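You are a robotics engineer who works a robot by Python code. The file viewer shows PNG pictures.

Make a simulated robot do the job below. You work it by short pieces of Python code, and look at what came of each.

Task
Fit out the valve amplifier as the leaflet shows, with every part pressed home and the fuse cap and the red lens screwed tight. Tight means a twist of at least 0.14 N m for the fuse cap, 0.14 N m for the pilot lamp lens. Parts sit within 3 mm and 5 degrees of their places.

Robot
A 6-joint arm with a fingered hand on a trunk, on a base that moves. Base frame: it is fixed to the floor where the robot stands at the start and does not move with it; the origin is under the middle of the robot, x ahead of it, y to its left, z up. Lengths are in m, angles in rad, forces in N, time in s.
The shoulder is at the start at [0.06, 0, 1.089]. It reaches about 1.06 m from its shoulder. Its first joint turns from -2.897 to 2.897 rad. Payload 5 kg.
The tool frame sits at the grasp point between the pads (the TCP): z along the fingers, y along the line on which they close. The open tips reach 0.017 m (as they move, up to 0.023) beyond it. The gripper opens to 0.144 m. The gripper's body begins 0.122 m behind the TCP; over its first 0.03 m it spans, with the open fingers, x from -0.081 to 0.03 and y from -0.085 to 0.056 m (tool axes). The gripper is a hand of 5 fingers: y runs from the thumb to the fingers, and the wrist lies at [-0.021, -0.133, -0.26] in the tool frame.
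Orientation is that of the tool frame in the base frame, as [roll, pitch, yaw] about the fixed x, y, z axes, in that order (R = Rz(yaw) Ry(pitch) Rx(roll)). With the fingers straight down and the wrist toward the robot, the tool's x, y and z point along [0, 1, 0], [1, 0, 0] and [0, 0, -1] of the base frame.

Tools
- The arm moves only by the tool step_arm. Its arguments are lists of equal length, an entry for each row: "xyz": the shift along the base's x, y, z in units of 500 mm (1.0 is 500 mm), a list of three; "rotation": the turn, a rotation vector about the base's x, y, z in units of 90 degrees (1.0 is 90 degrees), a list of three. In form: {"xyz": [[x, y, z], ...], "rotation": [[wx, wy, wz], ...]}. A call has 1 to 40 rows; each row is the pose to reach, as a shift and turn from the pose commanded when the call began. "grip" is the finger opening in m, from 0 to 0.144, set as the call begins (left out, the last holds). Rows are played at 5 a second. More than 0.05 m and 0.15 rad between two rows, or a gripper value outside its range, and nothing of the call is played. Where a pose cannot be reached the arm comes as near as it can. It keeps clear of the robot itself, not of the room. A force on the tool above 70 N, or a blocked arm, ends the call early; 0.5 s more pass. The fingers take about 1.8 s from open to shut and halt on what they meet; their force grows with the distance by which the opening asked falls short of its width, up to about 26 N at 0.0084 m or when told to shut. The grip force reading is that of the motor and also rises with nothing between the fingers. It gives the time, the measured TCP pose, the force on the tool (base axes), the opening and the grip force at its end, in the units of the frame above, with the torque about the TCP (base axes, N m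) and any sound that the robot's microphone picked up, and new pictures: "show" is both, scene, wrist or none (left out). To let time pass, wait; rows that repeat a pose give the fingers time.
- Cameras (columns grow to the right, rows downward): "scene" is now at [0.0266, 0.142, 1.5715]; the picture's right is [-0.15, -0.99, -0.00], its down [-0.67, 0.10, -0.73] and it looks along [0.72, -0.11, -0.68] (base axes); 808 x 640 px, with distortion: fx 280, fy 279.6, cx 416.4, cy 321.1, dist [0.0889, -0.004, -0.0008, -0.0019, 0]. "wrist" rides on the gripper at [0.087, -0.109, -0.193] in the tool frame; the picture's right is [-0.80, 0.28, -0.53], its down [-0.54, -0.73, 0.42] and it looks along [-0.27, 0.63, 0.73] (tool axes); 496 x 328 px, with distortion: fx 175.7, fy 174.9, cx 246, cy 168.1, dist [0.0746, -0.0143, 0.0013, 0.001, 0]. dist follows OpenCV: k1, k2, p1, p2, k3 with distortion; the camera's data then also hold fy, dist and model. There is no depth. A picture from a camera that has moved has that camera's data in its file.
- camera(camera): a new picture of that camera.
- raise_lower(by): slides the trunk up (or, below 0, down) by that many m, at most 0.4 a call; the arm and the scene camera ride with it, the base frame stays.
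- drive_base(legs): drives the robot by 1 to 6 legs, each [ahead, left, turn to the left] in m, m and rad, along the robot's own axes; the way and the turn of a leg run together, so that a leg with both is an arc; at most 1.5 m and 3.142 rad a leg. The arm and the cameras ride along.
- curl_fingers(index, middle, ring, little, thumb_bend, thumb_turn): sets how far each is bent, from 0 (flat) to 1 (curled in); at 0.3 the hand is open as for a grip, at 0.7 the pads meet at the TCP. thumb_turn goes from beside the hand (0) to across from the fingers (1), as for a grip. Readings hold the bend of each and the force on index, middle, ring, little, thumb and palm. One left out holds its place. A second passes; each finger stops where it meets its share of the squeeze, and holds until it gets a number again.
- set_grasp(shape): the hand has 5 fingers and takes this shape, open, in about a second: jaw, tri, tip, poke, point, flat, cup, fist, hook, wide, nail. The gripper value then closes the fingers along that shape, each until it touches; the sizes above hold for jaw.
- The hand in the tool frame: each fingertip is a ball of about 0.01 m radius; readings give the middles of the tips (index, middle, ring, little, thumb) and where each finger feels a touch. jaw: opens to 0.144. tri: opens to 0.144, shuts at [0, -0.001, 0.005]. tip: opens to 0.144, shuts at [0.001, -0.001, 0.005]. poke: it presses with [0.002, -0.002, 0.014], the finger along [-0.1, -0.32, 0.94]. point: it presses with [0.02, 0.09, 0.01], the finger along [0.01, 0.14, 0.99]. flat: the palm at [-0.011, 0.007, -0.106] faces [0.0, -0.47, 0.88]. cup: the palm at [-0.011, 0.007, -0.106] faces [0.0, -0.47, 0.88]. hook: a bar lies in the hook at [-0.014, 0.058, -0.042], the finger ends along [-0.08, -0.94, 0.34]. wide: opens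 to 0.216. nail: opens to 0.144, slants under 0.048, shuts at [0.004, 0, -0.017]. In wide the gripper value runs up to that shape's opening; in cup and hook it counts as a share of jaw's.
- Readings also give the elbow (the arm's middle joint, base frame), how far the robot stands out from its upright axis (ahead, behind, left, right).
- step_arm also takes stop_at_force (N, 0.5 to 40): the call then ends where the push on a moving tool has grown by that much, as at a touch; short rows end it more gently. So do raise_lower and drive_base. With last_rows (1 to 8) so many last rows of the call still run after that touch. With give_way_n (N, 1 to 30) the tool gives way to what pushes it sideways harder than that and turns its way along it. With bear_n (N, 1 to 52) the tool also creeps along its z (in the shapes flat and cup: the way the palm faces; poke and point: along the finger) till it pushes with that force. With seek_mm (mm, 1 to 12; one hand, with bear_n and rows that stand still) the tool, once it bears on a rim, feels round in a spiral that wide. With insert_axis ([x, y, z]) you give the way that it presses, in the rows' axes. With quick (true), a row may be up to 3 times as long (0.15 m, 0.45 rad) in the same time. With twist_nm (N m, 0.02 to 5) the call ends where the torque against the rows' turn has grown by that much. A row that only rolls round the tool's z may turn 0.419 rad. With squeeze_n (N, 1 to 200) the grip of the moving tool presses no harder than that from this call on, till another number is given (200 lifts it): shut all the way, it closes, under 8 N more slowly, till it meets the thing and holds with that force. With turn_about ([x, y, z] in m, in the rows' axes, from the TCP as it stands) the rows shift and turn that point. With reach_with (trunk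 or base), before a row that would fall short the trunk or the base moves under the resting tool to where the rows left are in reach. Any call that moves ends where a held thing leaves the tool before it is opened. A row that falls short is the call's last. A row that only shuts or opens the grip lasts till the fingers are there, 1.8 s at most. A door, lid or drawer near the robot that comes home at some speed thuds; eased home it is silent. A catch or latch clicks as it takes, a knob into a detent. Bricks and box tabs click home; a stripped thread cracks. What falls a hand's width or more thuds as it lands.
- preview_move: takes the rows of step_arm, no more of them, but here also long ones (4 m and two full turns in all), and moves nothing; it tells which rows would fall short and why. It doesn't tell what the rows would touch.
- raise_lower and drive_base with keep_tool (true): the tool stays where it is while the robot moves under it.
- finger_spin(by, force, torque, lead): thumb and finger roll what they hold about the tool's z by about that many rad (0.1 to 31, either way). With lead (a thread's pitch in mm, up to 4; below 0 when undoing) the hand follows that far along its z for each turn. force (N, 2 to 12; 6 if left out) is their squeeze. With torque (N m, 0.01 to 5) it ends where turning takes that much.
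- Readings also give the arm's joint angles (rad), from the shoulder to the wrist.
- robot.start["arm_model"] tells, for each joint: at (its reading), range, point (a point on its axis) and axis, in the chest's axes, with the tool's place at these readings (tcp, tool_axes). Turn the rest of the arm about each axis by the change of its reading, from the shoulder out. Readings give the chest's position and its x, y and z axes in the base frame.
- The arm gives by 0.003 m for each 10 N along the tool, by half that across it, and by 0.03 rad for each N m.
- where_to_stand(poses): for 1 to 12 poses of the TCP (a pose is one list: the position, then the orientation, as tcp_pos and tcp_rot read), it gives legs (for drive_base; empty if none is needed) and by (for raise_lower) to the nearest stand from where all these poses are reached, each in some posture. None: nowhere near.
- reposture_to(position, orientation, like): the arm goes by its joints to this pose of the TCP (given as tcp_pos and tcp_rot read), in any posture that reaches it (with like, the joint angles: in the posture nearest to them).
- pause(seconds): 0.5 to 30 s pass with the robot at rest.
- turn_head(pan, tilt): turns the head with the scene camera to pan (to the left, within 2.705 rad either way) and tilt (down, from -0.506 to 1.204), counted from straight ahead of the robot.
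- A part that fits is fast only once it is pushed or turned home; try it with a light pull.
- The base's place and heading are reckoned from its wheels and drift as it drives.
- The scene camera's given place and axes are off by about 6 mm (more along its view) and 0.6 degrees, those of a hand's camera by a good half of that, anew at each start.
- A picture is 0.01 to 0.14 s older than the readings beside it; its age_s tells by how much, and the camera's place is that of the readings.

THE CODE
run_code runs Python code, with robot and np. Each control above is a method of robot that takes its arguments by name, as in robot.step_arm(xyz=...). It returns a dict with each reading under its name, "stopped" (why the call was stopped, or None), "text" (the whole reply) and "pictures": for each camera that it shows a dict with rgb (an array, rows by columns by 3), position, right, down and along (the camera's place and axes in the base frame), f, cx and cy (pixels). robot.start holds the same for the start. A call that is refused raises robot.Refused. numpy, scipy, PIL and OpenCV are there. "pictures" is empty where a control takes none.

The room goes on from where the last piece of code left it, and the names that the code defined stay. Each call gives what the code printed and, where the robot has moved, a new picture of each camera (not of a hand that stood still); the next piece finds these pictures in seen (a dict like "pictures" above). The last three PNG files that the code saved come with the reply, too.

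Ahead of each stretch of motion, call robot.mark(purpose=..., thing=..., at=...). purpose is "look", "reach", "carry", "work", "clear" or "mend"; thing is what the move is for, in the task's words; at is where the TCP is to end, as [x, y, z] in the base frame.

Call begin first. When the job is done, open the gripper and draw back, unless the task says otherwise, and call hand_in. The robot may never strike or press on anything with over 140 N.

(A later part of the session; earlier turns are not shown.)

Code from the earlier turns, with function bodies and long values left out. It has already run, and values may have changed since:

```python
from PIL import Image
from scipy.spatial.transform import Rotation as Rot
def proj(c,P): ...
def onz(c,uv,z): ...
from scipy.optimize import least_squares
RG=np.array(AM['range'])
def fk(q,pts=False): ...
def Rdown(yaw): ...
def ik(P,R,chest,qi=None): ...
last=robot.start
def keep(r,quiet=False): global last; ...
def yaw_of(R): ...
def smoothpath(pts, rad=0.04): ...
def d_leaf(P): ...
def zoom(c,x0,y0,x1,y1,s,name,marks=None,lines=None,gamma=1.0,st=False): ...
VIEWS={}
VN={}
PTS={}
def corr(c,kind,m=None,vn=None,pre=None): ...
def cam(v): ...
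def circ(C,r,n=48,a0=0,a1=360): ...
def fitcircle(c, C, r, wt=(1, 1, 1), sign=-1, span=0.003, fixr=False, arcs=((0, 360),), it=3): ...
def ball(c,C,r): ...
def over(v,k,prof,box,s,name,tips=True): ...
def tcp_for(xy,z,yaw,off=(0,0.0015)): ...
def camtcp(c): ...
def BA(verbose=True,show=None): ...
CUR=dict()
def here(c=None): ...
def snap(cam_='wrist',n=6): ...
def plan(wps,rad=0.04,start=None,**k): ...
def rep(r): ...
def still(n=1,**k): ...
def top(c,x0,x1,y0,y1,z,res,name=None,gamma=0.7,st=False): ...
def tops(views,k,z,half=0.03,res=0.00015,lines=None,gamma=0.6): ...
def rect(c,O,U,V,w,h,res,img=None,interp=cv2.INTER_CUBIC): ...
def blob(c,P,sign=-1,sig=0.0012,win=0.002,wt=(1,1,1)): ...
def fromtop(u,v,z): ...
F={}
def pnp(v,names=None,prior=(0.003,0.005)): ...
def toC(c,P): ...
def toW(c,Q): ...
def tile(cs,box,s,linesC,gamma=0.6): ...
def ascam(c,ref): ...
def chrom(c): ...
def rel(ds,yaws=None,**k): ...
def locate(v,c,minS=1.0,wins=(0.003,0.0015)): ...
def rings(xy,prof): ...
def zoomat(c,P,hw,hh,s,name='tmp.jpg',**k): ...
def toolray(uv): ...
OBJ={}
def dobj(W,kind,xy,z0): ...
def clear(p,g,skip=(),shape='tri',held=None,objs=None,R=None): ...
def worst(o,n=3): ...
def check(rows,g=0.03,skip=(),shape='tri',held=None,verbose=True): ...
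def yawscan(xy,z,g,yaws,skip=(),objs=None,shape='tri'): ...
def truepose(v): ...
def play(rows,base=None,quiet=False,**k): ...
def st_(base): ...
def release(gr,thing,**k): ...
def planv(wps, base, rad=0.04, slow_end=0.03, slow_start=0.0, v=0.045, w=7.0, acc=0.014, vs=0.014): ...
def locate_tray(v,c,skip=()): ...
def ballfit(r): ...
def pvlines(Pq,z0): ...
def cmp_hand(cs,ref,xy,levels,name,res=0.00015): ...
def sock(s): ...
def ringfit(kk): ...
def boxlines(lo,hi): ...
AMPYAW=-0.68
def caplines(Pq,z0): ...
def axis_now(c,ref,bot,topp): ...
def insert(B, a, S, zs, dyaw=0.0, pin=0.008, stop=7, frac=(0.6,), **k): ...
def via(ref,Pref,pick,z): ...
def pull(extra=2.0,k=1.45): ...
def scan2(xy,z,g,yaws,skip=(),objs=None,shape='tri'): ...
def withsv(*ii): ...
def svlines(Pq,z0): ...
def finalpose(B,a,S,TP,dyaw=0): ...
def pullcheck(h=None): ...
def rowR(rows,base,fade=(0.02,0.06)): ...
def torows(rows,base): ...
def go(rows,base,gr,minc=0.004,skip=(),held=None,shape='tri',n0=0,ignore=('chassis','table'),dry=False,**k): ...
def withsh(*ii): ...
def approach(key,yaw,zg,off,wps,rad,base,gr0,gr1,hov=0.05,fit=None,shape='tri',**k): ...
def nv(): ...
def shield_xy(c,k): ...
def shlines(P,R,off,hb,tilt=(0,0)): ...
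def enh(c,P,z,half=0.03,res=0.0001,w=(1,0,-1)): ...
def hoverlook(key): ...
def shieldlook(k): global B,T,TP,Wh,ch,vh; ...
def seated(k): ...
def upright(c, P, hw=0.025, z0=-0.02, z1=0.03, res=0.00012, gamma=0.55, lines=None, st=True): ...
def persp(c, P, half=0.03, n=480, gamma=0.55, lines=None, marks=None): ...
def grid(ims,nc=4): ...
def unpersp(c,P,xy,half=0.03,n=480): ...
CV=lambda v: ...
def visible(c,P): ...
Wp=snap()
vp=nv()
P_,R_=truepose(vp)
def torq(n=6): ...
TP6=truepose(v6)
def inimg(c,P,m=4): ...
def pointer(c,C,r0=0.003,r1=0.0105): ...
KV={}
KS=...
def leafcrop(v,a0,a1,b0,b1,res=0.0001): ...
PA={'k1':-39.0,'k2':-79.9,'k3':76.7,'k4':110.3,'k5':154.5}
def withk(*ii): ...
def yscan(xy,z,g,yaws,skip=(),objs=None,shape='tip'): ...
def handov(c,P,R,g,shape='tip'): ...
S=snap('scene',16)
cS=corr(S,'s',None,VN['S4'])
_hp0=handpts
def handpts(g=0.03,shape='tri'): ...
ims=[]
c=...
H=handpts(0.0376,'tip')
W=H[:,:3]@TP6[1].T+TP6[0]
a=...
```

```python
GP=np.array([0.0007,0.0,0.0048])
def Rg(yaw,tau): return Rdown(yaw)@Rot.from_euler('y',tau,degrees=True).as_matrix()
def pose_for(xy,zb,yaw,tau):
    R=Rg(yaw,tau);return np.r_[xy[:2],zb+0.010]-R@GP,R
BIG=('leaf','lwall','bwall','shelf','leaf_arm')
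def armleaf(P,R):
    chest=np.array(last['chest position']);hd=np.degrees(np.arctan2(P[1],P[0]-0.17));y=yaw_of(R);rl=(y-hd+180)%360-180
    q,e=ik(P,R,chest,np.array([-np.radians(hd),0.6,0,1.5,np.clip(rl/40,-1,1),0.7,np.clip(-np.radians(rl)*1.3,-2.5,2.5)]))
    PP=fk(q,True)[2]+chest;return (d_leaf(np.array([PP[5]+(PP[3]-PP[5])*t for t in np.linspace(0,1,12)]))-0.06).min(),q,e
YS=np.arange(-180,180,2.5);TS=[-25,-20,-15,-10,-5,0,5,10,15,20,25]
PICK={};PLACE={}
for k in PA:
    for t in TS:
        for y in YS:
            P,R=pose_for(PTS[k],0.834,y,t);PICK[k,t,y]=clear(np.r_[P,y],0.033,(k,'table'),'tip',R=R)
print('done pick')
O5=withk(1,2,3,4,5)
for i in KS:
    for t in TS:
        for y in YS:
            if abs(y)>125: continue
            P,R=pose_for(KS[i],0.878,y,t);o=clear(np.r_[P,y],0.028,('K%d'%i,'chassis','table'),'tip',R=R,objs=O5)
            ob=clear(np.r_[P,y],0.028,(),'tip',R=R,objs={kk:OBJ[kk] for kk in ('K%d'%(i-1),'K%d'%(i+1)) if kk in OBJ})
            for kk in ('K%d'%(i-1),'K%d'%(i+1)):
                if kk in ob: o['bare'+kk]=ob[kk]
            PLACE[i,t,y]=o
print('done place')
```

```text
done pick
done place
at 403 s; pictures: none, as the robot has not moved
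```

```python
def sc(o,drop=()):
    return min(((v-0.012) if kk in BIG else v,kk) for kk,v in o.items() if kk not in drop)
def best(k,i,placed,gone,n=1,ikc=True):
    D=(AMPYAW-PA[k]);out=[]
    for t in TS:
        for y in YS:
            yp=round(((y+D+180)%360-180)/2.5)*2.5
            if (i,t,yp) not in PLACE: continue
            a=sc(PICK[k,t,y],gone);b=sc(PLACE[i,t,yp],['K%d'%j for j in range(1,6) if j not in placed])
            out.append((min(a[0],b[0],0.010)-abs(t)*0.00008+0.05*min(max(a[0],b[0]),0.02),t,y,yp,a,b))
    out.sort(key=lambda x:-x[0]);res=[]
    for s_,t,y,yp,a,b in out[:60]:
        if ikc:
            la,qa,ea=armleaf(*pose_for(PTS[k],0.834,y,t));
            if ea>0.001 or la<0.012: continue
            lb,qb,eb=armleaf(*pose_for(KS[i],0.878,yp,t))
            if eb>0.001 or lb<0.012: continue
            res.append((round(s_*1000,1),t,y,yp,(a[1],round(a[0]*1000)),(b[1],round(b[0]*1000)),'arm',round(la*1000),round(lb*1000),np.round(qa[3:],2),np.round(qb[3:],2)))
        else: res.append((round(s_*1000,1),t,y,yp,(a[1],round(a[0]*1000)),(b[1],round(b[0]*1000))))
        if len(res)>=n: break
    return res
for k,gone in (('k1',()),('k2',()),('k3',('k4',)),('k4',()),('k5',())):
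    for i in range(1,6):
        print(k,'K',i,'alone',best(k,i,(),gone)[:1]);print('        both',best(k,i,(1,2,3,4,5),gone)[:1])
```

```text
0.36,  0.61]), array([ 1.09,  0.23,  1.54, -2.19]))]
        both [(np.float64(-1.7), 5, np.float64(22.5), 60.0, ('rim', -1), ('S2', 1), 'arm', 317, 44, array([ 1.46, -0.5 ,  0.36,  0.61]), array([ 1.09,  0.23,  1.54, -2.19]))]
k1 K 4 alone [(np.float64(-1.6), 5, np.float64(22.5), 60.0, ('rim', -1), ('S2', 2), 'arm', 317, 37, array([ 1.46, -0.5 ,  0.36,  0.61]), array([ 0.93,  0.16,  1.65, -2.24]))]
        both [(np.float64(-1.6), 5, np.float64(22.5), 60.0, ('rim', -1), ('K5', 1), 'arm', 317, 37, array([ 1.46, -0.5 ,  0.36,  0.61]), array([ 0.93,  0.16,  1.65, -2.24]))]
k1 K 5 alone [(np.float64(-2.3), 5, np.float64(22.5), 60.0, ('rim', -1), ('S3', -2), 'arm', 317, 23, array([ 1.46, -0.5 ,  0.36,  0.61]), array([ 0.71,  0.08,  1.8 , -2.29]))]
        both [(np.float64(-2.3), 5, np.float64(22.5), 60.0, ('rim', -1), ('S3', -2), 'arm', 317, 23, array([ 1.46, -0.5 ,  0.36,  0.61]), array([ 0.71,  0.08,  1.8 , -2.29]))]
k2 K 1 alone [(np.float64(8.5), -10, np.float64(27.5), 107.5, ('lwall', 19), ('bareK2', 8), 'arm', 350, 59, array([ 1.71, -1.09,  0.47,  0.98]), array([ 1.07,  0.04,  1.8 , -2.98]))]
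        both [(np.float64(5.0), 0, np.float64(155.0), -125.0, ('lwall', 10), ('cap1', 4), 'arm', 226, 83, array([ 0.37, -0.25,  2.22, -2.91]), array([ 1.04, -1.14,  1.97,  1.67]))]
k2 K 2 alone [(np.float64(7.3), -10, np.float64(25.0), 105.0, ('lwall', 12), ('bareK3', 7), 'arm', 353, 52, array([ 1.7 , -1.1 ,  0.51,  1.02]), array([ 1.  ,  0.01,  1.85, -3.  ]))]
        both [(np.float64(4.5), 0, np.float64(155.0), -125.0, ('lwall', 10), ('cap2', 4), 'arm', 226, 71, array([ 0.37, -0.25,  2.22, -2.91]), array([ 1.05, -1.14,  1.92,  1.64]))]
k2 K 3 alone [(np.float64(10.7), 0, np.float64(155.0), -125.0, ('lwall', 10), ('bareK2', 15), 'arm', 226, 66, array([ 0.37, -0.25,  2.22, -2.91]), array([ 1.03, -1.15,  1.88,  1.61]))]
        both [(np.float64(4.9), -5, np.float64(155.0), -125.0, ('lwall', 19), ('K4', 4), 'arm', 235, 57, array([ 0.69, -0.07,  1.96, -2.9 ]), array([ 0.89, -1.2 ,  2.03,  1.43]))]
k2 K 4 alone [(np.float64(10.7), 0, np.float64(155.0), -125.0, ('lwall', 10), ('bareK3', 15), 'arm', 226, 63, array([ 0.37, -0.25,  2.22, -2.91]), array([ 1.  , -1.16,  1.85,  1.56]))]
        both [(np.float64(4.9), -5, np.float64(155.0), -125.0, ('lwall', 19), ('K5', 4), 'arm', 235, 53, array([ 0.69, -0.07,  1.96, -2.9 ]), array([ 0.84, -1.21,  2.01,  1.37]))]
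k2 K 5 alone [(np.float64(10.7), 0, np.float64(155.0), -125.0, ('lwall', 10), ('bareK4', 15), 'arm', 226, 58, array([ 0.37, -0.25,  2.22, -2.91]), array([ 0.93, -1.17,  1.83,  1.5 ]))]
        both [(np.float64(6.0), -10, np.float64(155.0), -125.0, ('lwall', 29), ('K4', 6), 'arm', 236, 14, array([ 0.87,  0.05,  1.81, -2.94]), array([ 0.48, -1.38,  2.27,  1.03]))]
k3 K 1 alone [(11.0, 0, np.float64(-37.5), -115.0, ('lens', 39), ('bareK2', 11), 'arm', 319, 89, array([ 1.63, -1.13,  1.07,  1.64]), array([ 1.17, -1.12,  1.79,  1.66]))]
        both [(np.float64(8.0), 25, np.float64(-47.5), -125.0, ('lens', 21), ('K2', 9), 'arm', 303, 95, array([ 1.95, -1.49,  0.78,  2.57]), array([ 1.48, -1.22,  1.52,  2.4 ]))]
k3 K 2 alone [(11.0, 0, np.float64(-37.5), -115.0, ('lens', 39), ('bareK1', 11), 'arm', 319, 76, array([ 1.63, -1.13,  1.07,  1.64]), array([ 1.18, -1.12,  1.74,  1.63]))]
        both [(np.float64(6.3), 0, np.float64(22.5), -55.0, ('lens', 14), ('S1', 6), 'arm', 223, 35, array([ 1.91, -0.65,  0.15,  0.67]), array([ 1.75, -1.08,  0.75,  1.35]))]
k3 K 3 alone [(11.0, 0, np.float64(-47.5), -125.0, ('lens', 35), ('bareK2', 15), 'arm', 324, 66, array([ 1.53, -1.11,  1.23,  1.67]), array([ 1.03, -1.15,  1.88,  1.61]))]
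        both [(np.float64(5.6), 0, np.float64(20.0), -57.5, ('lens', 15), ('K2', 5), 'arm', 228, 36, array([ 1.91, -0.82,  0.18,  0.87]), array([ 1.72, -1.06,  0.73,  1.31]))]
k3 K 4 alone [(11.0, 0, np.float64(-47.5), -125.0, ('lens', 35), ('bareK3', 15), 'arm', 324, 63, array([ 1.53, -1.11,  1.23,  1.67]), array([ 1.  , -1.16,  1.85,  1.56]))]
        both [(np.float64(5.8), 0, np.float64(22.5), -55.0, ('lens', 14), ('S3', 5), 'arm', 223, 33, array([ 1.91, -0.65,  0.15,  0.67]), array([ 1.7 , -1.01,  0.64,  1.2 ]))]
k3 K 5 alone [(11.0, 0, np.float64(-47.5), -125.0, ('lens', 35), ('bareK4', 15), 'arm', 324, 58, array([ 1.53, -1.11,  1.23,  1.67]), array([ 0.93, -1.17,  1.83,  1.5 ]))]
        both [(np.float64(9.9), 0, np.float64(30.0), -47.5, ('lens', 10), ('leaf', 9), 'arm', 209, 26, array([ 1.9 ,  0.21,  0.13, -0.31]), array([ 1.67, -0.85,  0.49,  0.94]))]
k4 K 1 alone [(np.float64(10.9), 0, np.float64(52.5), -57.5, ('k3', 18), ('cap2', 10), 'arm', 184, 50, array([ 1.97,  1.04,  0.36, -1.6 ]), array([ 1.74, -1.1 ,  0.85,  1.42]))]
        both [(np.float64(7.7), 5, np.float64(57.5), -52.5, ('lens', 20), ('K2', 7), 'arm', 163, 26, array([ 1.9 ,  0.95,  0.56, -1.67]), array([ 1.84, -1.1 ,  0.65,  1.49]))]
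k4 K 2 alone [(np.float64(10.7), 0, np.float64(47.5), -62.5, ('k3', 15), ('S1', 12), 'arm', 191, 42, array([ 1.99,  1.07,  0.29, -1.5 ]), array([ 1.71, -1.09,  0.87,  1.41]))]
        both [(np.float64(6.5), 0, np.float64(55.0), -55.0, ('k3', 19), ('S1', 6), 'arm', 181, 35, array([ 1.95,  1.02,  0.4 , -1.65]), array([ 1.75, -1.08,  0.75,  1.35]))]
k4 K 3 alone [(np.float64(10.7), 0, np.float64(45.0), -65.0, ('k3', 14), ('S2', 11), 'arm', 196, 43, array([ 2.  ,  1.07,  0.25, -1.44]), array([ 1.67, -1.08,  0.86,  1.38]))]
        both [(np.float64(5.8), 0, np.float64(52.5), -57.5, ('k3', 18), ('K2', 5), 'arm', 184, 36, array([ 1.97,  1.04,  0.36, -1.6 ]), array([ 1.72, -1.06,  0.73,  1.31]))]
k4 K 4 alone [(np.float64(10.7), 0, np.float64(45.0), -65.0, ('k3', 14), ('S3', 11), 'arm', 196, 42, array([ 2.  ,  1.07,  0.25, -1.44]), array([ 1.64, -1.06,  0.81,  1.31]))]
        both [(np.float64(6.1), 0, np.float64(55.0), -55.0, ('k3', 19), ('S3', 5), 'arm', 181, 33, array([ 1.95,  1.02,  0.4 , -1.65]), array([ 1.7 , -1.01,  0.64,  1.2 ]))]
k4 K 5 alone [(11.0, 0, np.float64(57.5), -52.5, ('k3', 20), ('fh', 12), 'arm', 177, 30, array([ 1.94,  1.  ,  0.44, -1.69]), array([ 1.66, -0.92,  0.57,  1.05]))]
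        both [(np.float64(10.3), 0, np.float64(62.5), -47.5, ('lens', 18), ('leaf', 9), 'arm', 172, 26, array([ 1.91,  0.95,  0.52, -1.76]), array([ 1.67, -0.85,  0.49,  0.94]))]
k5 K 1 alone [(np.float64(10.6), 0, np.float64(95.0), -60.0, ('leaf', 10), ('cap2', 12), 'arm', 13, 53, array([ 1.75,  0.43,  1.22, -2.49]), array([ 1.72, -1.1 ,  0.89,  1.44]))]
        both [(np.float64(7.3), 5, np.float64(102.5), -52.5, ('leaf', 11), ('K2', 7), 'arm', 33, 26, array([ 1.6 ,  0.26,  1.42, -2.52]), array([ 1.84, -1.1 ,  0.65,  1.49]))]
k5 K 2 alone [(np.float64(10.5), 5, np.float64(90.0), -65.0, ('leaf', 17), ('bareK3', 11), 'arm', 16, 31, array([ 1.71,  0.41,  1.26, -2.37]), array([ 1.77, -1.11,  0.79,  1.56]))]
        both [(np.float64(5.7), 5, np.float64(100.0), -55.0, ('leaf', 11), ('K3', 6), 'arm', 29, 23, array([ 1.62,  0.29,  1.39, -2.49]), array([ 1.82, -1.08,  0.63,  1.46]))]
k5 K 3 alone [(11.0, 0, np.float64(30.0), -125.0, ('leaf', 20), ('bareK2', 15), 'arm', 37, 66, array([ 2.22,  1.36,  0.3 , -1.87]), array([ 1.03, -1.15,  1.88,  1.61]))]
        both [(np.float64(5.2), 0, np.float64(97.5), -57.5, ('leaf', 7), ('K2', 5), 'arm', 18, 36, array([ 1.73,  0.4 ,  1.26, -2.52]), array([ 1.72, -1.06,  0.73,  1.31]))]
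k5 K 4 alone [(11.0, 0, np.float64(30.0), -125.0, ('leaf', 20), ('bareK3', 15), 'arm', 37, 63, array([ 2.22,  1.36,  0.3 , -1.87]), array([ 1.  , -1.16,  1.85,  1.56]))]
        both [(np.float64(5.4), -5, np.float64(122.5), -32.5, ('leaf', 10), ('S2', 5), 'arm', 37, 24, array([ 1.61,  0.19,  1.48, -2.9 ]), array([ 1.74, -0.8 ,  0.42,  0.72]))]
k5 K 5 alone [(11.0, 0, np.float64(30.0), -125.0, ('leaf', 20), ('bareK4', 15), 'arm', 37, 58, array([ 2.22,  1.36,  0.3 , -1.87]), array([ 0.93, -1.17,  1.83,  1.5 ]))]
        both [(np.float64(7.3), 10, np.float64(-165.0), 40.0, ('stand', 56), ('S3', 7), 'arm', 167, 25, array([ 1.25, -0.79,  2.06,  2.61]), array([ 0.93,  0.25,  1.53, -1.94]))]
at 403 s; pictures: none, as the robot has not moved
```

```python
for t in (0,5,10,15,20):
    for y in (5,10,15,20,25):
        P,R=pose_for(PTS['k1'],0.834,y,t);a=worst(clear(np.r_[P,y],0.031,('k1','table'),'tip',R=R),2)
        if min(dict(a).get('lwall',99),99)<8: continue
        s=''
        for i in range(1,6):
            yp=y+AMPYAW-PA['k1'];P,R=pose_for(KS[i],0.878,yp,t);s+=' K%d %s'%(i,worst(clear(np.r_[P,yp],0.028,('K%d'%i,'chassis','table'),'tip',R=R),2))
        print(t,y,a,s.replace("'",""))
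for i in range(1,6):
    print('k2 K',i)
    for t,y in ((0,7.5),(0,10),(0,15),(0,20),(5,0),(5,5),(10,-5),(10,-15),(15,-20),(-5,20),(-5,25)):
        P,R=pose_for(PTS['k2'],0.834,y,t);a=worst(clear(np.r_[P,y],0.033,('k2','table'),'tip',R=R),1)
        yp=y+AMPYAW-PA['k2'];P,R=pose_for(KS[i],0.878,yp,t);la,q,e=armleaf(P,R)
        if i<=3: print('  ',t,y,round(yp),a,worst(clear(np.r_[P,yp],0.028,('K%d'%i,'chassis','table'),'tip',R=R),3),round(la*1000),round(e,3),np.round(q[3:],2))
print(RG)
```

```text
5 25 [('rim', -2), ('lwall', 17)]  K1 [(cap2, -11), (K2, 11)] K2 [(S1, 0), (K3, 11)] K3 [(S2, 2), (S1, 6)] K4 [(S2, 0), (S3, 7)] K5 [(S3, -3), (K4, 13)]
10 15 [('rim', 2), ('lwall', 13)]  K1 [(cap2, -13), (cap1, 3)] K2 [(S1, -6), (cap2, 2)] K3 [(S2, -6), (S1, 11)] K4 [(S3, -5), (S2, 4)] K5 [(S3, -3), (S2, 14)]
10 20 [('rim', 0), ('lwall', 23)]  K1 [(cap2, -13), (cap1, 6)] K2 [(S1, -6), (cap2, 6)] K3 [(S2, -6), (S1, 7)] K4 [(S3, -2), (S2, 0)] K5 [(S3, -6), (K4, 16)]
10 25 [('rim', -2), ('k2', 22)]  K1 [(cap2, -13), (K2, 10)] K2 [(S1, -6), (K3, 10)] K3 [(S2, -4), (S1, 4)] K4 [(S2, -3), (S3, 0)] K5 [(S3, -8), (K4, 14)]
15 5 [('rim', 6), ('lwall', 11)]  K1 [(cap2, -7), (cap1, -2)] K2 [(S1, -12), (cap2, -6)] K3 [(S2, -12), (S1, 2)] K4 [(S3, -12), (S2, 6)] K5 [(S3, 3), (S2, 11)]
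15 10 [('rim', 4), ('lwall', 21)]  K1 [(cap2, -12), (cap1, -1)] K2 [(S1, -12), (cap2, -4)] K3 [(S2, -12), (S1, 6)] K4 [(S3, -12), (S2, 6)] K5 [(S3, 0), (S2, 12)]
15 15 [('rim', 2), ('k2', 23)]  K1 [(cap2, -13), (cap1, 1)] K2 [(S1, -12), (cap2, -1)] K3 [(S2, -12), (S1, 9)] K4 [(S3, -12), (S2, 2)] K5 [(S3, -5), (S2, 12)]
15 20 [('rim', 0), ('k2', 22)]  K1 [(cap2, -13), (cap1, 3)] K2 [(S1, -12), (cap2, 3)] K3 [(S2, -12), (S1, 5)] K4 [(S3, -9), (S2, -1)] K5 [(S3, -9), (S2, 14)]
15 25 [('rim', -2), ('k2', 21)]  K1 [(cap2, -13), (cap1, 6)] K2 [(S1, -12), (cap2, 6)] K3 [(S2, -10), (S1, 1)] K4 [(S3, -6), (S2, -5)] K5 [(S3, -12), (K4, 14)]
20 5 [('rim', 6), ('k2', 25)]  K1 [(cap2, -9), (S1, -7)] K2 [(S1, -12), (cap2, -7)] K3 [(S2, -13), (S1, -2)] K4 [(S3, -13), (S2, 2)] K5 [(S3, 2), (fh, 9)]
20 10 [('rim', 4), ('k2', 23)]  K1 [(cap2, -12), (S1, -7)] K2 [(S1, -13), (cap2, -6)] K3 [(S2, -13), (S1, 2)] K4 [(S3, -13), (S2, 4)] K5 [(S3, -3), (S2, 11)]
20 15 [('rim', 2), ('k2', 22)]  K1 [(cap2, -13), (S1, -5)] K2 [(S1, -13), (cap2, -4)] K3 [(S2, -13), (S1, 6)] K4 [(S3, -13), (S2, 0)] K5 [(S3, -7), (S2, 11)]
20 20 [('rim', 0), ('k2', 21)]  K1 [(cap2, -13), (S1, -1)] K2 [(S1, -13), (cap2, -1)] K3 [(S2, -13), (S1, 3)] K4 [(S3, -12), (S2, -5)] K5 [(S3, -10), (S2, 12)]
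20 25 [('rim', -2), ('k2', 20)]  K1 [(cap2, -13), (cap1, 3)] K2 [(S1, -13), (cap2, 1)] K3 [(S2, -12), (S1, -2)] K4 [(S3, -12), (S2, -7)] K5 [(S3, -13), (S2, 14)]
k2 K 1
   0 7.5 87 [('lwall', 15)] [('cap2', 3), ('K2', 6), ('cap1', 10)] 59 0.0 [ 1.09  0.12  1.68 -2.54]
   0 10 89 [('lwall', 20)] [('cap2', 3), ('K2', 6), ('cap1', 8)] 59 0.0 [ 1.05  0.09  1.72 -2.58]
   0 15 94 [('k1', 26)] [('cap1', 4), ('cap2', 4), ('K2', 6)] 56 0.0 [ 0.98  0.02  1.81 -2.66]
   0 20 99 [('k1', 23)] [('cap1', 2), ('cap2', 5), ('K2', 7)] 53 0.0 [ 0.91 -0.05  1.91 -2.75]
   5 0 79 [('lwall', 18)] [('cap2', -6), ('K2', 6), ('cap1', 11)] 56 0.0 [ 1.05  0.12  1.69 -2.38]
   5 5 84 [('lwall', 27)] [('cap2', -4), ('K2', 6), ('cap1', 9)] 53 0.0 [ 0.98  0.06  1.78 -2.46]
   10 -5 74 [('lwall', 26)] [('cap2', -12), ('K2', 7), ('cap1', 12)] 49 0.0 [ 0.97  0.1   1.75 -2.28]
   10 -15 64 [('lwall', 9)] [('cap2', -13), ('K2', 10), ('cap1', 11)] 52 0.0 [ 1.12  0.23  1.56 -2.12]
   15 -20 59 [('lwall', 19)] [('cap2', -13), ('cap1', 4), ('S1', 5)] 46 0.0 [ 1.07  0.22  1.61 -2.02]
   -5 20 99 [('k1', 22)] [('K2', 7), ('cap1', 8), ('cap2', 11)] 60 0.0 [ 1.06  0.06  1.77 -2.79]
   -5 25 104 [('k1', 21)] [('cap1', 7), ('K2', 8), ('cap2', 11)] 57 0.0 [ 0.99 -0.01  1.86 -2.87]
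k2 K 2
   0 7.5 87 [('lwall', 15)] [('cap2', 4), ('K1', 5), ('K3', 6)] 53 0.0 [ 0.98  0.05  1.78 -2.6 ]
   0 10 89 [('lwall', 20)] [('cap2', 2), ('K1', 5), ('K3', 6)] 51 0.0 [ 0.94  0.02  1.82 -2.65]
   0 15 94 [('k1', 26)] [('cap2', 1), ('K1', 5), ('K3', 6)] 47 0.0 [ 0.87 -0.05  1.92 -2.74]
   0 20 99 [('k1', 23)] [('cap2', 0), ('K1', 6), ('K3', 7)] 43 0.0 [ 0.79 -0.13  2.02 -2.83]
   5 0 79 [('lwall', 18)] [('S1', 5), ('cap2', 6), ('K3', 6)] 48 0.0 [ 0.93  0.06  1.79 -2.45]
   5 5 84 [('lwall', 27)] [('cap2', 3), ('K1', 5), ('K3', 5)] 44 0.0 [ 0.85 -0.01  1.89 -2.53]
   10 -5 74 [('lwall', 26)] [('S1', -3), ('cap2', 6), ('K3', 7)] 39 0.0 [ 0.85  0.03  1.86 -2.34]
   10 -15 64 [('lwall', 9)] [('S1', -6), ('K3', 10), ('cap2', 11)] 45 0.0 [ 1.01  0.16  1.66 -2.18]
   15 -20 59 [('lwall', 19)] [('S1', -12), ('cap2', 3), ('K3', 11)] 39 0.0 [ 0.95  0.16  1.71 -2.08]
   -5 20 99 [('k1', 22)] [('cap2', 5), ('K3', 6), ('K1', 7)] 52 0.0 [ 0.95 -0.01  1.87 -2.86]
   -5 25 104 [('k1', 21)] [('cap2', 5), ('K3', 8), ('K1', 8)] 48 0.0 [ 0.87 -0.09  1.96 -2.95]
k2 K 3
   0 7.5 87 [('lwall', 15)] [('K2', 5), ('S1', 5), ('K4', 6)] 41 0.0 [ 0.83 -0.02  1.9  -2.67]
   0 10 89 [('lwall', 20)] [('K2', 5), ('S1', 5), ('K4', 6)] 39 0.0 [ 0.79 -0.06  1.95 -2.72]
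   0 15 94 [('k1', 26)] [('K2', 5), ('S1', 5), ('K4', 6)] 34 0.0 [ 0.69 -0.14  2.06 -2.82]
   0 20 99 [('k1', 23)] [('S1', 5), ('K2', 6), ('K4', 7)] 23 0.0 [ 0.59 -0.24  2.19 -2.93]
   5 0 79 [('lwall', 18)] [('S1', 0), ('K4', 6), ('K2', 6)] 35 0.0 [ 0.77 -0.02  1.92 -2.51]
   5 5 84 [('lwall', 27)] [('S1', 0), ('K2', 5), ('K4', 6)] 30 0.0 [ 0.67 -0.1   2.03 -2.61]
   10 -5 74 [('lwall', 26)] [('S1', -4), ('S2', 1), ('K4', 7)] 24 0.0 [ 0.65 -0.06  2.   -2.41]
   10 -15 64 [('lwall', 9)] [('S2', -4), ('S1', 3), ('K4', 10)] 37 0.0 [ 0.86  0.09  1.77 -2.23]
   15 -20 59 [('lwall', 19)] [('S2', -12), ('S1', 4), ('K4', 11)] 26 0.0 [ 0.78  0.08  1.84 -2.13]
   -5 20 99 [('k1', 22)] [('K2', 7), ('K4', 7), ('S1', 11)] 40 0.0 [ 0.79 -0.1   1.99 -2.93]
   -5 25 104 [('k1', 21)] [('K4', 8), ('K2', 8), ('S1', 12)] 38 0.007 [ 0.75 -0.16  2.06 -3.  ]
k2 K 4
k2 K 5
[[-2.8623  2.8623]
 [-1.4661  2.0595]
 [ 0.      0.    ]
 [ 0.0349  2.5656]
 [-2.8623  2.8623]
 [-2.8623  2.8623]
 [-3.002   3.002 ]]
at 403 s; pictures: none, as the robot has not moved
```

```python
def tau_of(R): return np.degrees(np.arcsin(R[2,0]))
def st5(base): return np.r_[base[0],yaw_of(base[1]),tau_of(base[1])]
def plan5(wps,base,rad=0.05,slow_end=0.0,slow_start=0.0,v=0.045,w=7.0,acc=0.014,vs=0.014):
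    path=smoothpath([st5(base)]+[np.array(p,float) for p in wps],rad);d=np.diff(path,axis=0)
    ds=np.maximum(np.linalg.norm(d[:,:3],axis=1),np.hypot(d[:,3],d[:,4])/w*v)+1e-9
    s=np.r_[0,np.cumsum(ds)];L=s[-1];u=np.linspace(0,L,800);vm=np.full(800,v)
    vm[u>L-slow_end]=vs;vm[u<slow_start]=vs;vm[0]=vm[-1]=0.002;du=u[1]
    for i in range(1,800): vm[i]=min(vm[i],np.sqrt(vm[i-1]**2+2*acc*du))
    for i in range(798,-1,-1): vm[i]=min(vm[i],np.sqrt(vm[i+1]**2+2*acc*du))
    t=np.r_[0,np.cumsum(du/((vm[1:]+vm[:-1])/2))];n=max(int(np.ceil(t[-1])),1);uu=np.interp(np.arange(1,n+1)*t[-1]/n,t,u)
    return np.array([np.interp(uu,s,path[:,k]) for k in range(5)]).T
def rowR5(rows,base,fade=(0.02,0.06)):
    P0,R0=base;dR=Rot.from_matrix(R0@Rg(yaw_of(R0),tau_of(R0)).T).as_rotvec()
    s=np.cumsum(np.linalg.norm(np.diff(np.r_[[P0],rows[:,:3]],axis=0),axis=1));f=1-np.clip((s-fade[0])/(fade[1]-fade[0]),0,1)
    if s[-1]<fade[1]: f=1-s/s[-1]
    return [Rot.from_rotvec(dR*ff).as_matrix()@Rg(p[3],p[4]) for p,ff in zip(rows,f)]
def go5(rows,base,gr,minc=0.003,minbig=0.010,skip=(),held=None,n0=0,ignore=('chassis','table'),dry=False,**k):
    chest=np.array(last['chest position']);q=np.array(last['joint angles']);Q=[q];em=0;best={};RR=rowR5(rows,base)
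    prev=(base[0],base[1])
    for i,(p,R) in enumerate(zip(rows,RR)):
        q,e=ik(p[:3],R,chest,q);Q.append(q);em=max(em,e);PP=fk(q,True)[2]+chest
        if i>=n0:
            Rm=Rot.from_rotvec(0.5*Rot.from_matrix(R@prev[1].T).as_rotvec()).as_matrix()@prev[1]
            for pp,R_i in ((p[:3],R),((p[:3]+prev[0])/2,Rm)):
                o=clear(np.r_[pp,0],gr,skip,'tip',None,R=R_i)
                if held:
                    Gw=pp+R_i@GP;ring=circ(Gw-[0,0,held[1]],held[0],12)
                    for kk,vv in OBJ.items():
                        if kk not in skip and kk in o: o[kk]=min(o[kk],dobj(ring,*vv).min())
                o['leaf_arm']=(d_leaf(np.array([PP[5]+(PP[3]-PP[5])*t for t in np.linspace(0,1,12)]))-0.06).min()
                for kk,v in o.items():
                    if kk not in ignore and (kk not in best or v<best[kk][0]): best[kk]=(v,i)
        prev=(p[:3],R)
    Q=np.array(Q);dq=np.abs(np.diff(Q,axis=0)).max(0)
    print('rows',len(rows),'ikerr %.4f'%em,[(kk,round(v[0]*1000),v[1]) for kk,v in sorted(best.items(),key=lambda t:t[1][0])[:5]],'big',[(kk,round(best[kk][0]*1000)) for kk in BIG if best[kk][0]<0.06],'min|q6| %.2f'%np.abs(Q[:,5]).min(),'dq',np.round(dq,2),'qend',np.round(Q[-1],2))
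    if dry: return Q
    assert min(v[0] for v in best.values())>minc and min(best[kk][0] for kk in BIG)>minbig and dq.max()<0.45 and em<0.001 and len(rows)<=40,'plan refused'
    P0,R0=base
    xyz=[((p[:3]-P0)/0.5).tolist() for p in rows];rot=[(Rot.from_matrix(R@R0.T).as_rotvec()/(np.pi/2)).tolist() for R in RR]
    r=keep(robot.step_arm(xyz=xyz,rotation=rot,**k),True);here();rep(r);print('   aim',rows[-1],'err',np.round((CUR['P']-rows[-1][:3])*1000,1));return r
def p5(xy,zb,yaw,tau): return np.r_[pose_for(xy,zb,yaw,tau)[0],yaw,tau]
# complete the dot rings and hide dots behind placed parts
for i in (4,5):
    for j in range(11):
        n='d%d_%d'%(i,j)
        if n not in PTS or i==5:
            PTS[n]=PTS['d3_%d'%j]+np.r_[KS[i]-KS[3],0]
            if n not in F: (F.append(n) if isinstance(F,list) else F.__setitem__(n,PTS[n]) if isinstance(F,dict) else F.add(n))
_vis1=visible
def visible(c,P):
    if not _vis1(c,P): return False
    d=c['position']-P;d=d/np.linalg.norm(d);W=P+d*np.arange(0.002,0.12,0.002)[:,None]
    for kk,vv in OBJ.items():
        if P[0]>0.77 and vv[1][0]>0.77 and np.hypot(*(vv[1]-P[:2]))<0.09 and dobj(W,*vv).min()<0.0016: return False
    return True
for v in ('W94','W90','W62','W68'): locate(v,VIEWS[v]['c'])
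for t,y in ((15,0),(17,0),(17,2.5),(17,5),(20,0),(20,-5),(22,-5)):
    P,R=pose_for(PTS['k1'],0.834,y,t);a=worst(clear(np.r_[P,y],0.033,('k1','table'),'tip',R=R),2);la,qa,ea=armleaf(P,R)
    yp=y+AMPYAW-PA['k1'];P,R=pose_for(KS[5],0.878,yp,t);lb,qb,eb=armleaf(P,R)
    print(t,y,a,np.round(qa[3:],2),worst(clear(np.r_[P,yp],0.028,('K5','chassis','table'),'tip',R=R,objs=withk(3,4)),4),round(lb*1000),round(eb,3),np.round(qb[3:],2))
base=TP6;P0=base[0]
g=p5(PTS['k3'],0.834,-47.5,0);hh=g+[0,0,0.04,0,0]
rows=plan5([[P0[0],P0[1],1.01,-67.7,0],[0.85,-0.12,1.025,-62,0],[0.80,0.08,1.0,-55,0],[g[0]+0.002,g[1]-0.003,0.945,-47.5,0],hh],base,slow_start=0.015)
Q=go5(rows,base,0.036,dry=True)
```

```text
W94 pnp [-1.4 -1.7  0.8 -0.6  0.5 -1.2] rms 0.06 n 16
W90 pnp [-1.1 -1.1 -0.9 -0.6  0.1 -1.2] rms 0.06 n 20
W62 pnp [-0.6 -1.7  0.4 -1.9  0.4 -2.2] rms 0.09 n 50
W68 pnp [ 0.7 -0.5  1.1 -0.1 -0.4 -1.5] rms 0.08 n 52
15 0 [('lwall', 1), ('rim', 8)] [ 1.54 -0.96  0.4   1.48] [('S3', 7), ('S2', 12), ('fh', 13), ('K4', 16)] 15 0.0 [ 0.8   0.21  1.65 -1.89]
17 0 [('rim', 8), ('lwall', 9)] [ 1.56 -0.98  0.35  1.54] [('S3', 6), ('fh', 10), ('S2', 12), ('K4', 16)] 11 0.0 [ 0.72  0.18  1.72 -1.88]
17 2.5 [('rim', 7), ('lwall', 14)] [ 1.56 -0.92  0.31  1.45] [('S3', 4), ('fh', 12), ('S2', 12), ('K4', 15)] 6 0.0 [ 0.65  0.14  1.79 -1.92]
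17 5 [('rim', 6), ('lwall', 19)] [ 1.57 -0.83  0.27  1.34] [('S3', 2), ('S2', 11), ('fh', 13), ('K4', 14)] 2 0.0 [ 0.56  0.09  1.86 -1.96]
20 0 [('rim', 8), ('lwall', 20)] [ 1.6  -1.03  0.27  1.65] [('S3', 4), ('fh', 6), ('S2', 13), ('K4', 16)] -2 0.0 [ 0.58  0.13  1.84 -1.87]
20 -5 [('rim', 6), ('lwall', 11)] [ 1.59 -1.13  0.35  1.79] [('S3', 0), ('fh', 5), ('S2', 15), ('K4', 18)] 5 0.0 [ 0.74  0.21  1.7  -1.8 ]
22 -5 [('rim', 6), ('lwall', 18)] [ 1.62 -1.21  0.31  1.9 ] [('S3', -2), ('fh', 2), ('S2', 16), ('K4', 18)] -1 0.0 [ 0.66  0.19  1.77 -1.79]
rows 22 ikerr 0.0000 [('fh', 6, 0), ('S3', 14, 0), ('k3', 29, 21), ('T2b', 30, 0), ('k4', 31, 21)] big [] min|q6| 0.89 dq [0.07 0.06 0.   0.07 0.02 0.07 0.06] qend [-0.73  0.65  0.    1.52 -1.1   1.3   1.59]
at 403 s; pictures: none, as the robot has not moved
```

```python
robot.mark(purpose='reach',thing='knob',at=g[:3].tolist())
r=go5(rows,base,0.036)
def knoblook(k,z=0.849,show=True):
    global Wp,vp,c,P_,R_
    Wp=snap(n=10);vp=nv();c=locate_tray(vp,Wp);P_,R_=truepose(vp)
    C,rr,e=fitcircle(c,np.r_[PTS[k][:2],z],0.012,(1,1,1),span=0.0025);ang,s=pointer(c,C)
    print(vp,P_,'yaw %.1f tau %.1f'%(yaw_of(R_),tau_of(R_)),'knob',np.round((C-PTS[k])*1000,1),'r %.4f e %.5f'%(rr,e),'pointer %.1f (%.2f) map %.1f'%(ang,s,PA[k]),'off pinch',np.round(R_.T@(np.r_[C[:2],0.844]-P_)-GP,4))
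    u=np.array([np.cos(np.radians(ang)),np.sin(np.radians(ang)),0])
    Image.fromarray(np.hstack([tops([c],C,z,half=0.025,res=0.0001,lines=[circ(C,0.0125),[C+0.0125*u,C+0.02*u]],gamma=0.8),persp(c,C-[0,0,0.005],half=0.03,n=500,gamma=0.7,lines=[circ(C,0.0125),circ(np.r_[C[:2],0.834],0.0125)])])).save('a.png')
    return C,ang
C,ang=knoblook('k3')
S=snap('scene',8);cS=corr(S,'s',None,VN['S4'])
chest=np.array(last['chest position']);PP=fk(np.array(last['joint angles']),True)[2]+chest
pts=[PP[5]+(PP[3]-PP[5])*t for t in (0,0.15,0.3,0.45,0.6)]
zoomat(cS,pts[2],110,70,6,name='b.png',lines=[ball(cS,p,0.06) for p in pts]+[ball(cS,p,0.045) for p in pts]);print(PP)
```

```text
rows 22 ikerr 0.0000 [('fh', 6, 0), ('S3', 14, 0), ('k3', 29, 21), ('T2b', 30, 0), ('k4', 31, 21)] big [] min|q6| 0.89 dq [0.07 0.06 0.   0.07 0.02 0.07 0.06] qend [-0.73  0.65  0.    1.52 -1.1   1.3   1.59]
t 408.2 P [0.7262 0.323  0.8871] yaw -47.7 tilt [ 0.04 -0.07] F [0.6, -0.2, 0.5] T [0.03, 0.0, -0.02] w 0.0376 gf 0.1 ff [0.1, 0.0, 0.0, 0.0, 0.0, 0.0] stop None
   aim [  0.7256   0.3221   0.8888 -47.5      0.    ] err [ 0.6  0.9 -1.7]
W95 pnp [-1.3 -1.1  0.2 -0.1  0.2  0.7] rms 0.02 n 1 ['k2']
W95 [0.7249 0.3219 0.8873] yaw -47.6 tau -0.0 knob [-0.   0.3 -0.2] r 0.0117 e 0.00011 pointer 76.5 (0.13) map 76.7 off pinch [0.0008 0.0001 0.0385]
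[[0.1707 0.0016 0.9174]
 [0.1706 0.0016 1.0891]
 [0.2175 0.0443 1.1741]
 [0.3504 0.1649 1.3491]
 [0.447  0.2526 1.3074]
 [0.6177 0.4074 1.1501]
 [0.6461 0.3763 1.0942]]
at 408 s; pictures: scene, wrist, a.png, b.png
```

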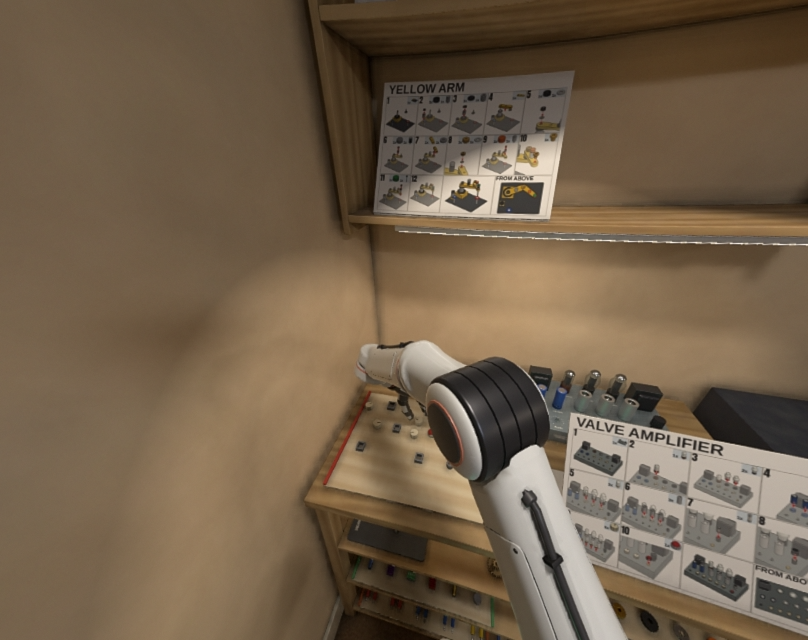

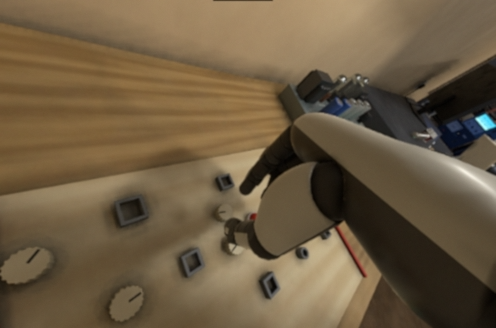

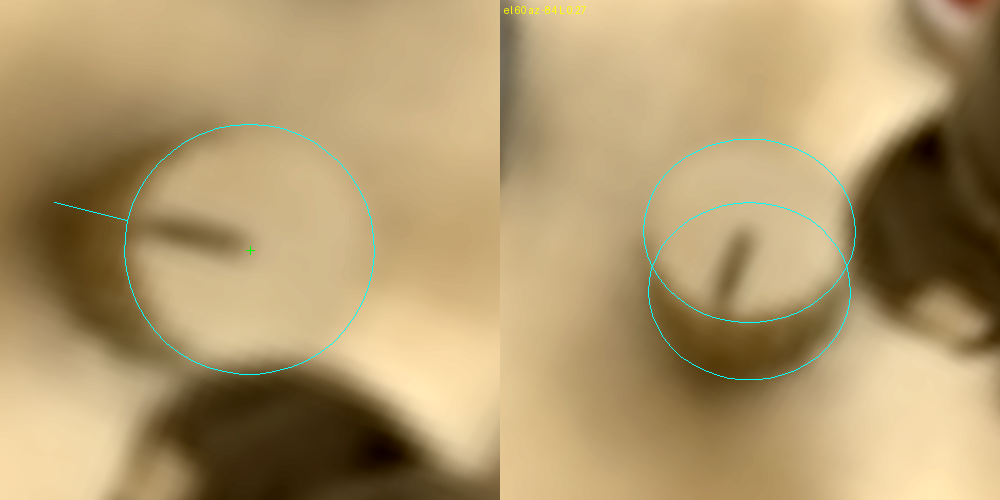

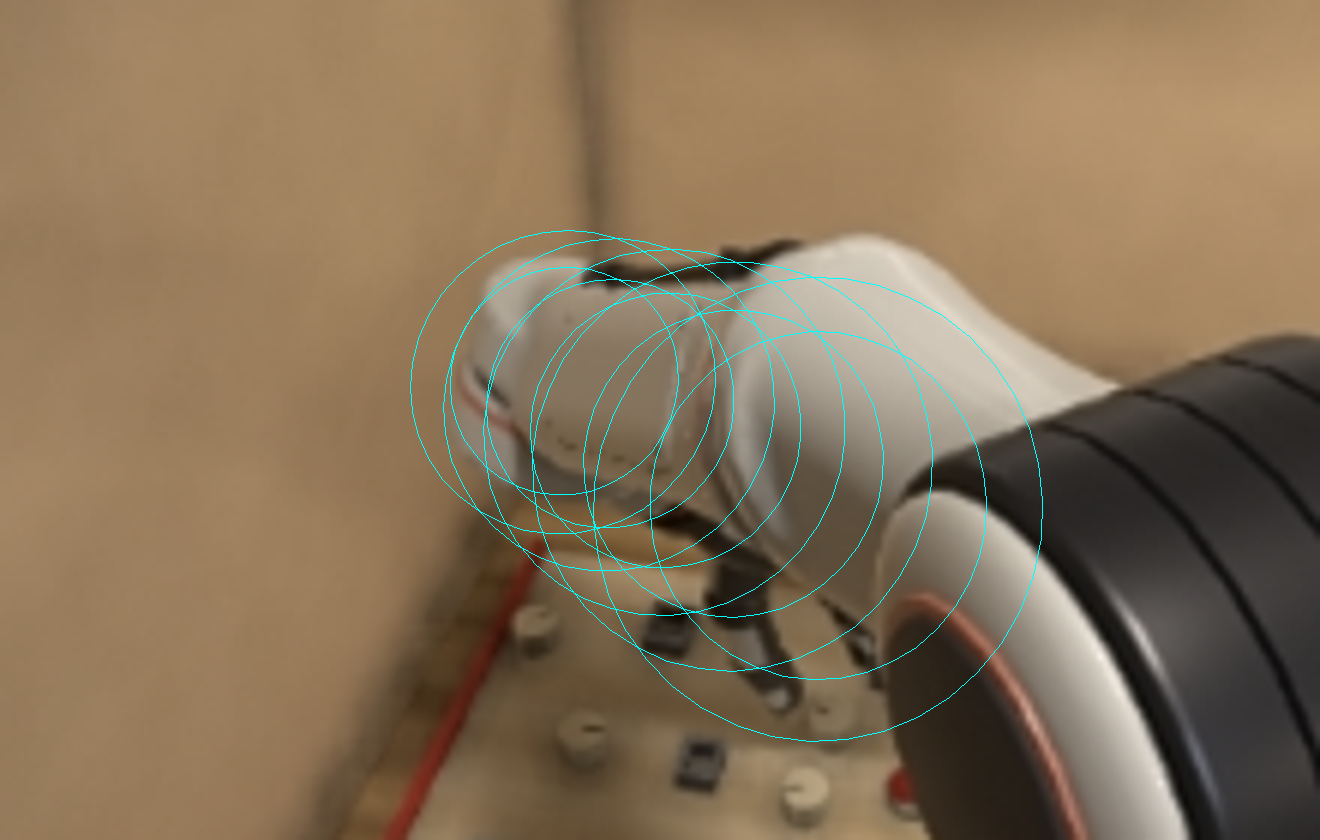

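```python
def knobdown(k,C,yaw,tau,gr,zb=0.834):
    g=p5(C,zb,yaw,tau);s0=st5((P_,R_));s=np.array([0.14,0.3,0.46,0.62,0.76,0.88,0.96,1.0])[:,None];rows=s0+(g-s0)*s
    robot.mark(purpose='reach',thing='knob',at=g[:3].tolist())
    return go5(rows,(P_,R_),gr,skip=(k,),grip=gr,stop_at_force=3,minc=0.002)
r=knobdown('k3',(C+PTS['k3'])/2,-47.5,0,0.033)
C,ang=knoblook('k3')
```

```text
rows 8 ikerr 0.0000 [('k4', 8, 7), ('lens', 35, 7), ('k2', 73, 7), ('lwall', 74, 7), ('stand', 107, 7)] big [] min|q6| 1.23 dq [0.   0.01 0.   0.   0.   0.01 0.01] qend [-0.73  0.7   0.    1.54 -1.11  1.23  1.67]
t 410.3 P [0.7263 0.3229 0.8507] yaw -47.3 tilt [-0.13 -0.18] F [0.3, -0.1, -0.6] T [0.04, -0.03, 0.01] w 0.032 gf 0.1 ff [0.0, 0.0, 0.0, 0.0, 0.1, 0.1] stop None
   aim [  0.7256   0.3222   0.8488 -47.5      0.    ] err [0.8 0.6 1.9]
W96 [0.7263 0.3229 0.8507] yaw -47.3 tau -0.2 knob [ 0.8  0.  -0.2] r 0.0119 e 0.00016 pointer 80.7 (0.19) map 76.7 off pinch [-0.0004  0.0006  0.0019]
at 410 s; pictures: scene, wrist, a.png
```

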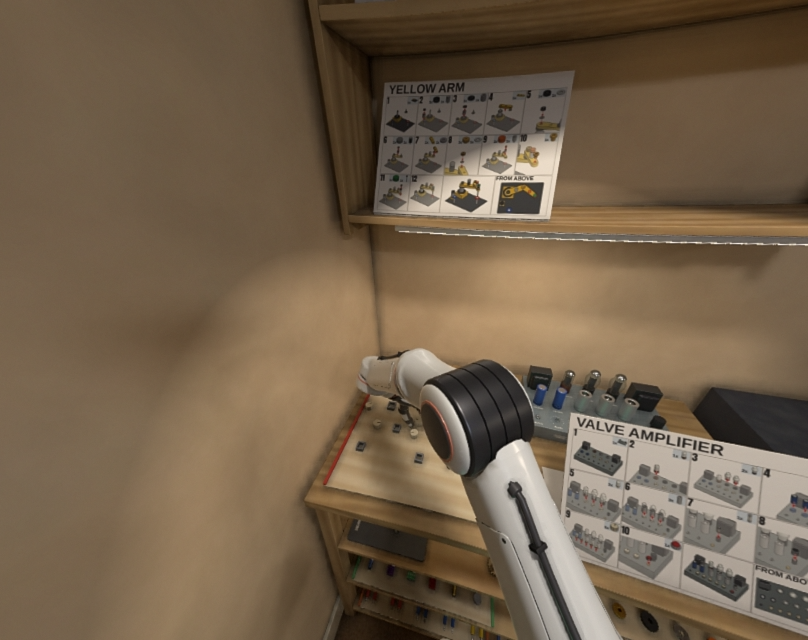

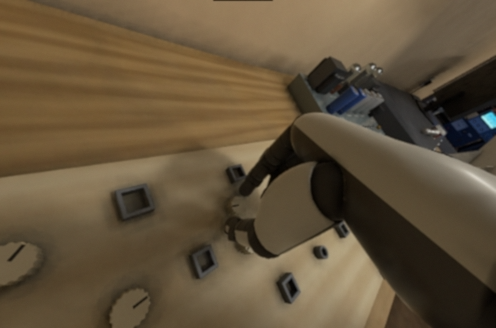

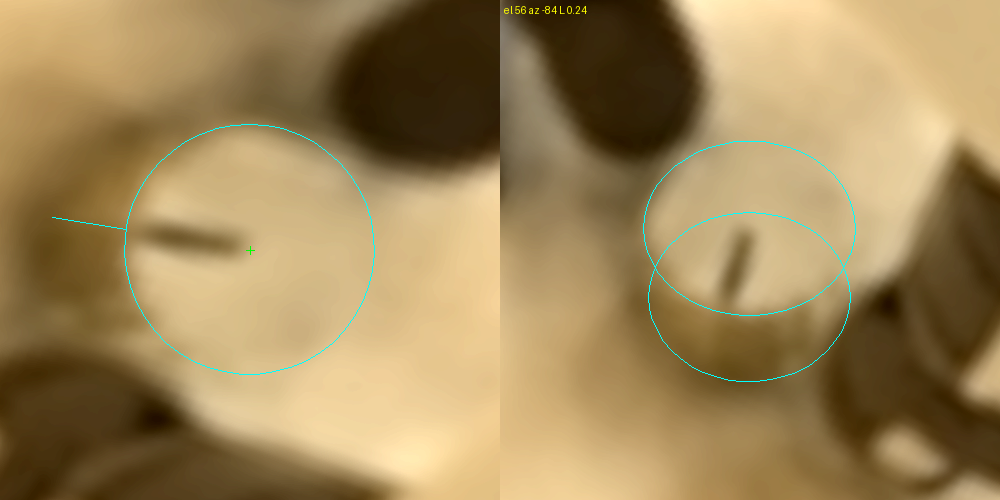

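```python
def barfit(c,C,ang,z=None,L=0.0098):
    # the pointer as a blurred dark bar: gives its middle and heading
    C=np.array(C,float);u=np.array([np.cos(np.radians(ang)),np.sin(np.radians(ang)),0]);w=np.array([-u[1],u[0],0])
    uv0=proj(c,C+0.006*u)[0];gx,gy=np.meshgrid(np.arange(-16,17)+round(uv0[0]),np.arange(-16,17)+round(uv0[1]));H,Wd=c['rgb'].shape[:2]
    uv=np.c_[gx.ravel(),gy.ravel()];uv=uv[(uv[:,0]>=0)&(uv[:,1]>=0)&(uv[:,0]<Wd)&(uv[:,1]<H)]
    Q=np.array([onz(c,p,C[2]) for p in uv.astype(float)]);m=(np.linalg.norm(Q-C,axis=1)<0.0104)&(np.abs((Q-C)@w)<0.005)&((Q-C)@u>-0.004)
    uv=uv[m];Q=Q[m];val=c['f32'][uv[:,1],uv[:,0]].mean(1);J=(proj(c,C+0.006*u+np.eye(3)[:2]*0.001)-uv0).T/0.001
    ts=np.linspace(-0.5,0.5,25)*L;A0=np.c_[np.ones(len(Q)),(Q-C)[:,:2]*100]
    def f(x):
        a=np.radians(x[2]);pts=uv0+(J@(x[:2,None]*0.001+np.outer([np.cos(a),np.sin(a)],ts))).T
        B=np.exp(-((uv[:,None,:]-pts[None])**2).sum(2)/(2*x[3]**2)).mean(1);A=np.c_[A0,B];return A@np.linalg.lstsq(A,val,rcond=None)[0]-val
    s=least_squares(f,[0,0,ang,1.0],x_scale=[0.3,0.3,2,0.2],loss='soft_l1',f_scale=2.0);a=np.radians(s.x[2])
    M=C+0.006*u+np.r_[s.x[:2]*0.001,0];return M-0.006*np.array([np.cos(a),np.sin(a),0]),s.x[2],np.std(s.fun)
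for k in KV:
    out=[barfit(cam(v),C_,a_)+(C_,) for px,v,C_,a_,s_,rr in KV[k][:8]]
    print(k,[round(o[1],1) for o in out],np.round(np.mean([(o[0]-o[3])[:2]@np.array([[np.cos(np.radians(o[1])),-np.sin(np.radians(o[1]))],[np.sin(np.radians(o[1])),np.cos(np.radians(o[1]))]]) for o in out],0)*1000,2))
print('W95',barfit(cam('W95'),PTS['k3'],77),'W96',barfit(cam('W96'),C,77))
d=np.array([0,0,-0.0013])+R_@np.array([-0.0002,0.0003,0])
r=rel([d]*5,grip=0.0,squeeze_n=7.5);print(r['fingertips'],r.get('touch'))
C,ang=knoblook('k3');print(barfit(c,C,77))
```

```text
k1 [np.float64(-40.0), np.float64(-39.8), np.float64(-39.1), np.float64(-38.2), np.float64(-39.7)] [0.41 0.23]
k2 [np.float64(-81.5), np.float64(-81.2), np.float64(-81.4), np.float64(-80.9), np.float64(-82.3), np.float64(-81.5), np.float64(-79.6), np.float64(-79.4)] [0.05 0.16]
k3 [np.float64(80.0), np.float64(80.5), np.float64(77.0), np.float64(77.9), np.float64(77.2), np.float64(76.9), np.float64(80.8), np.float64(80.4)] [ 0.21 -0.3 ]
k4 [np.float64(110.3), np.float64(110.4), np.float64(113.0), np.float64(112.3), np.float64(113.4), np.float64(109.3), np.float64(112.4), np.float64(114.1)] [ 0.16 -0.26]
k5 [np.float64(153.4), np.float64(153.0), np.float64(155.8), np.float64(155.7), np.float64(151.9), np.float64(152.3), np.float64(155.9), np.float64(154.6)] [ 0.23 -0.17]
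W95 (array([0.7263, 0.3228, 0.8492]), np.float64(77.92207161749349), np.float64(0.7370469516566884)) W96 (array([0.7271, 0.3229, 0.849 ]), np.float64(81.86356711064495), np.float64(1.4116506733585497))
t 411.8 P [0.7271 0.3224 0.8502] yaw -47.3 tilt [-0.12 -0.19] F [-0.01, -0.1, 0.25] T [0.0, -0.02, 0.0] w 0.0206 gf 7.3 ff [7.4, 0.1, 0.1, 0.0, 7.2, 0.1] stop None
[[0.0015, 0.0191, 0.0054], [-0.013, -0.0056, -0.0751], [-0.0342, -0.0089, -0.0869], [-0.0516, -0.0097, -0.0949], [0.0006, -0.0216, 0.0039]] [[0.0013, 0.0119, 0.0063], None, None, None, [0.0025, -0.0131, 0.0041]]
W97 [0.7271 0.3224 0.8502] yaw -47.3 tau -0.2 knob [ 2.1  0.8 -0.2] r 0.0116 e 0.00017 pointer 84.2 (0.18) map 76.7 off pinch [0.0008 0.0001 0.0014]
(array([0.728 , 0.3234, 0.849 ]), np.float64(82.16699259270538), np.float64(1.4837615964954478))
at 412 s; pictures: scene, wrist, a.png
```

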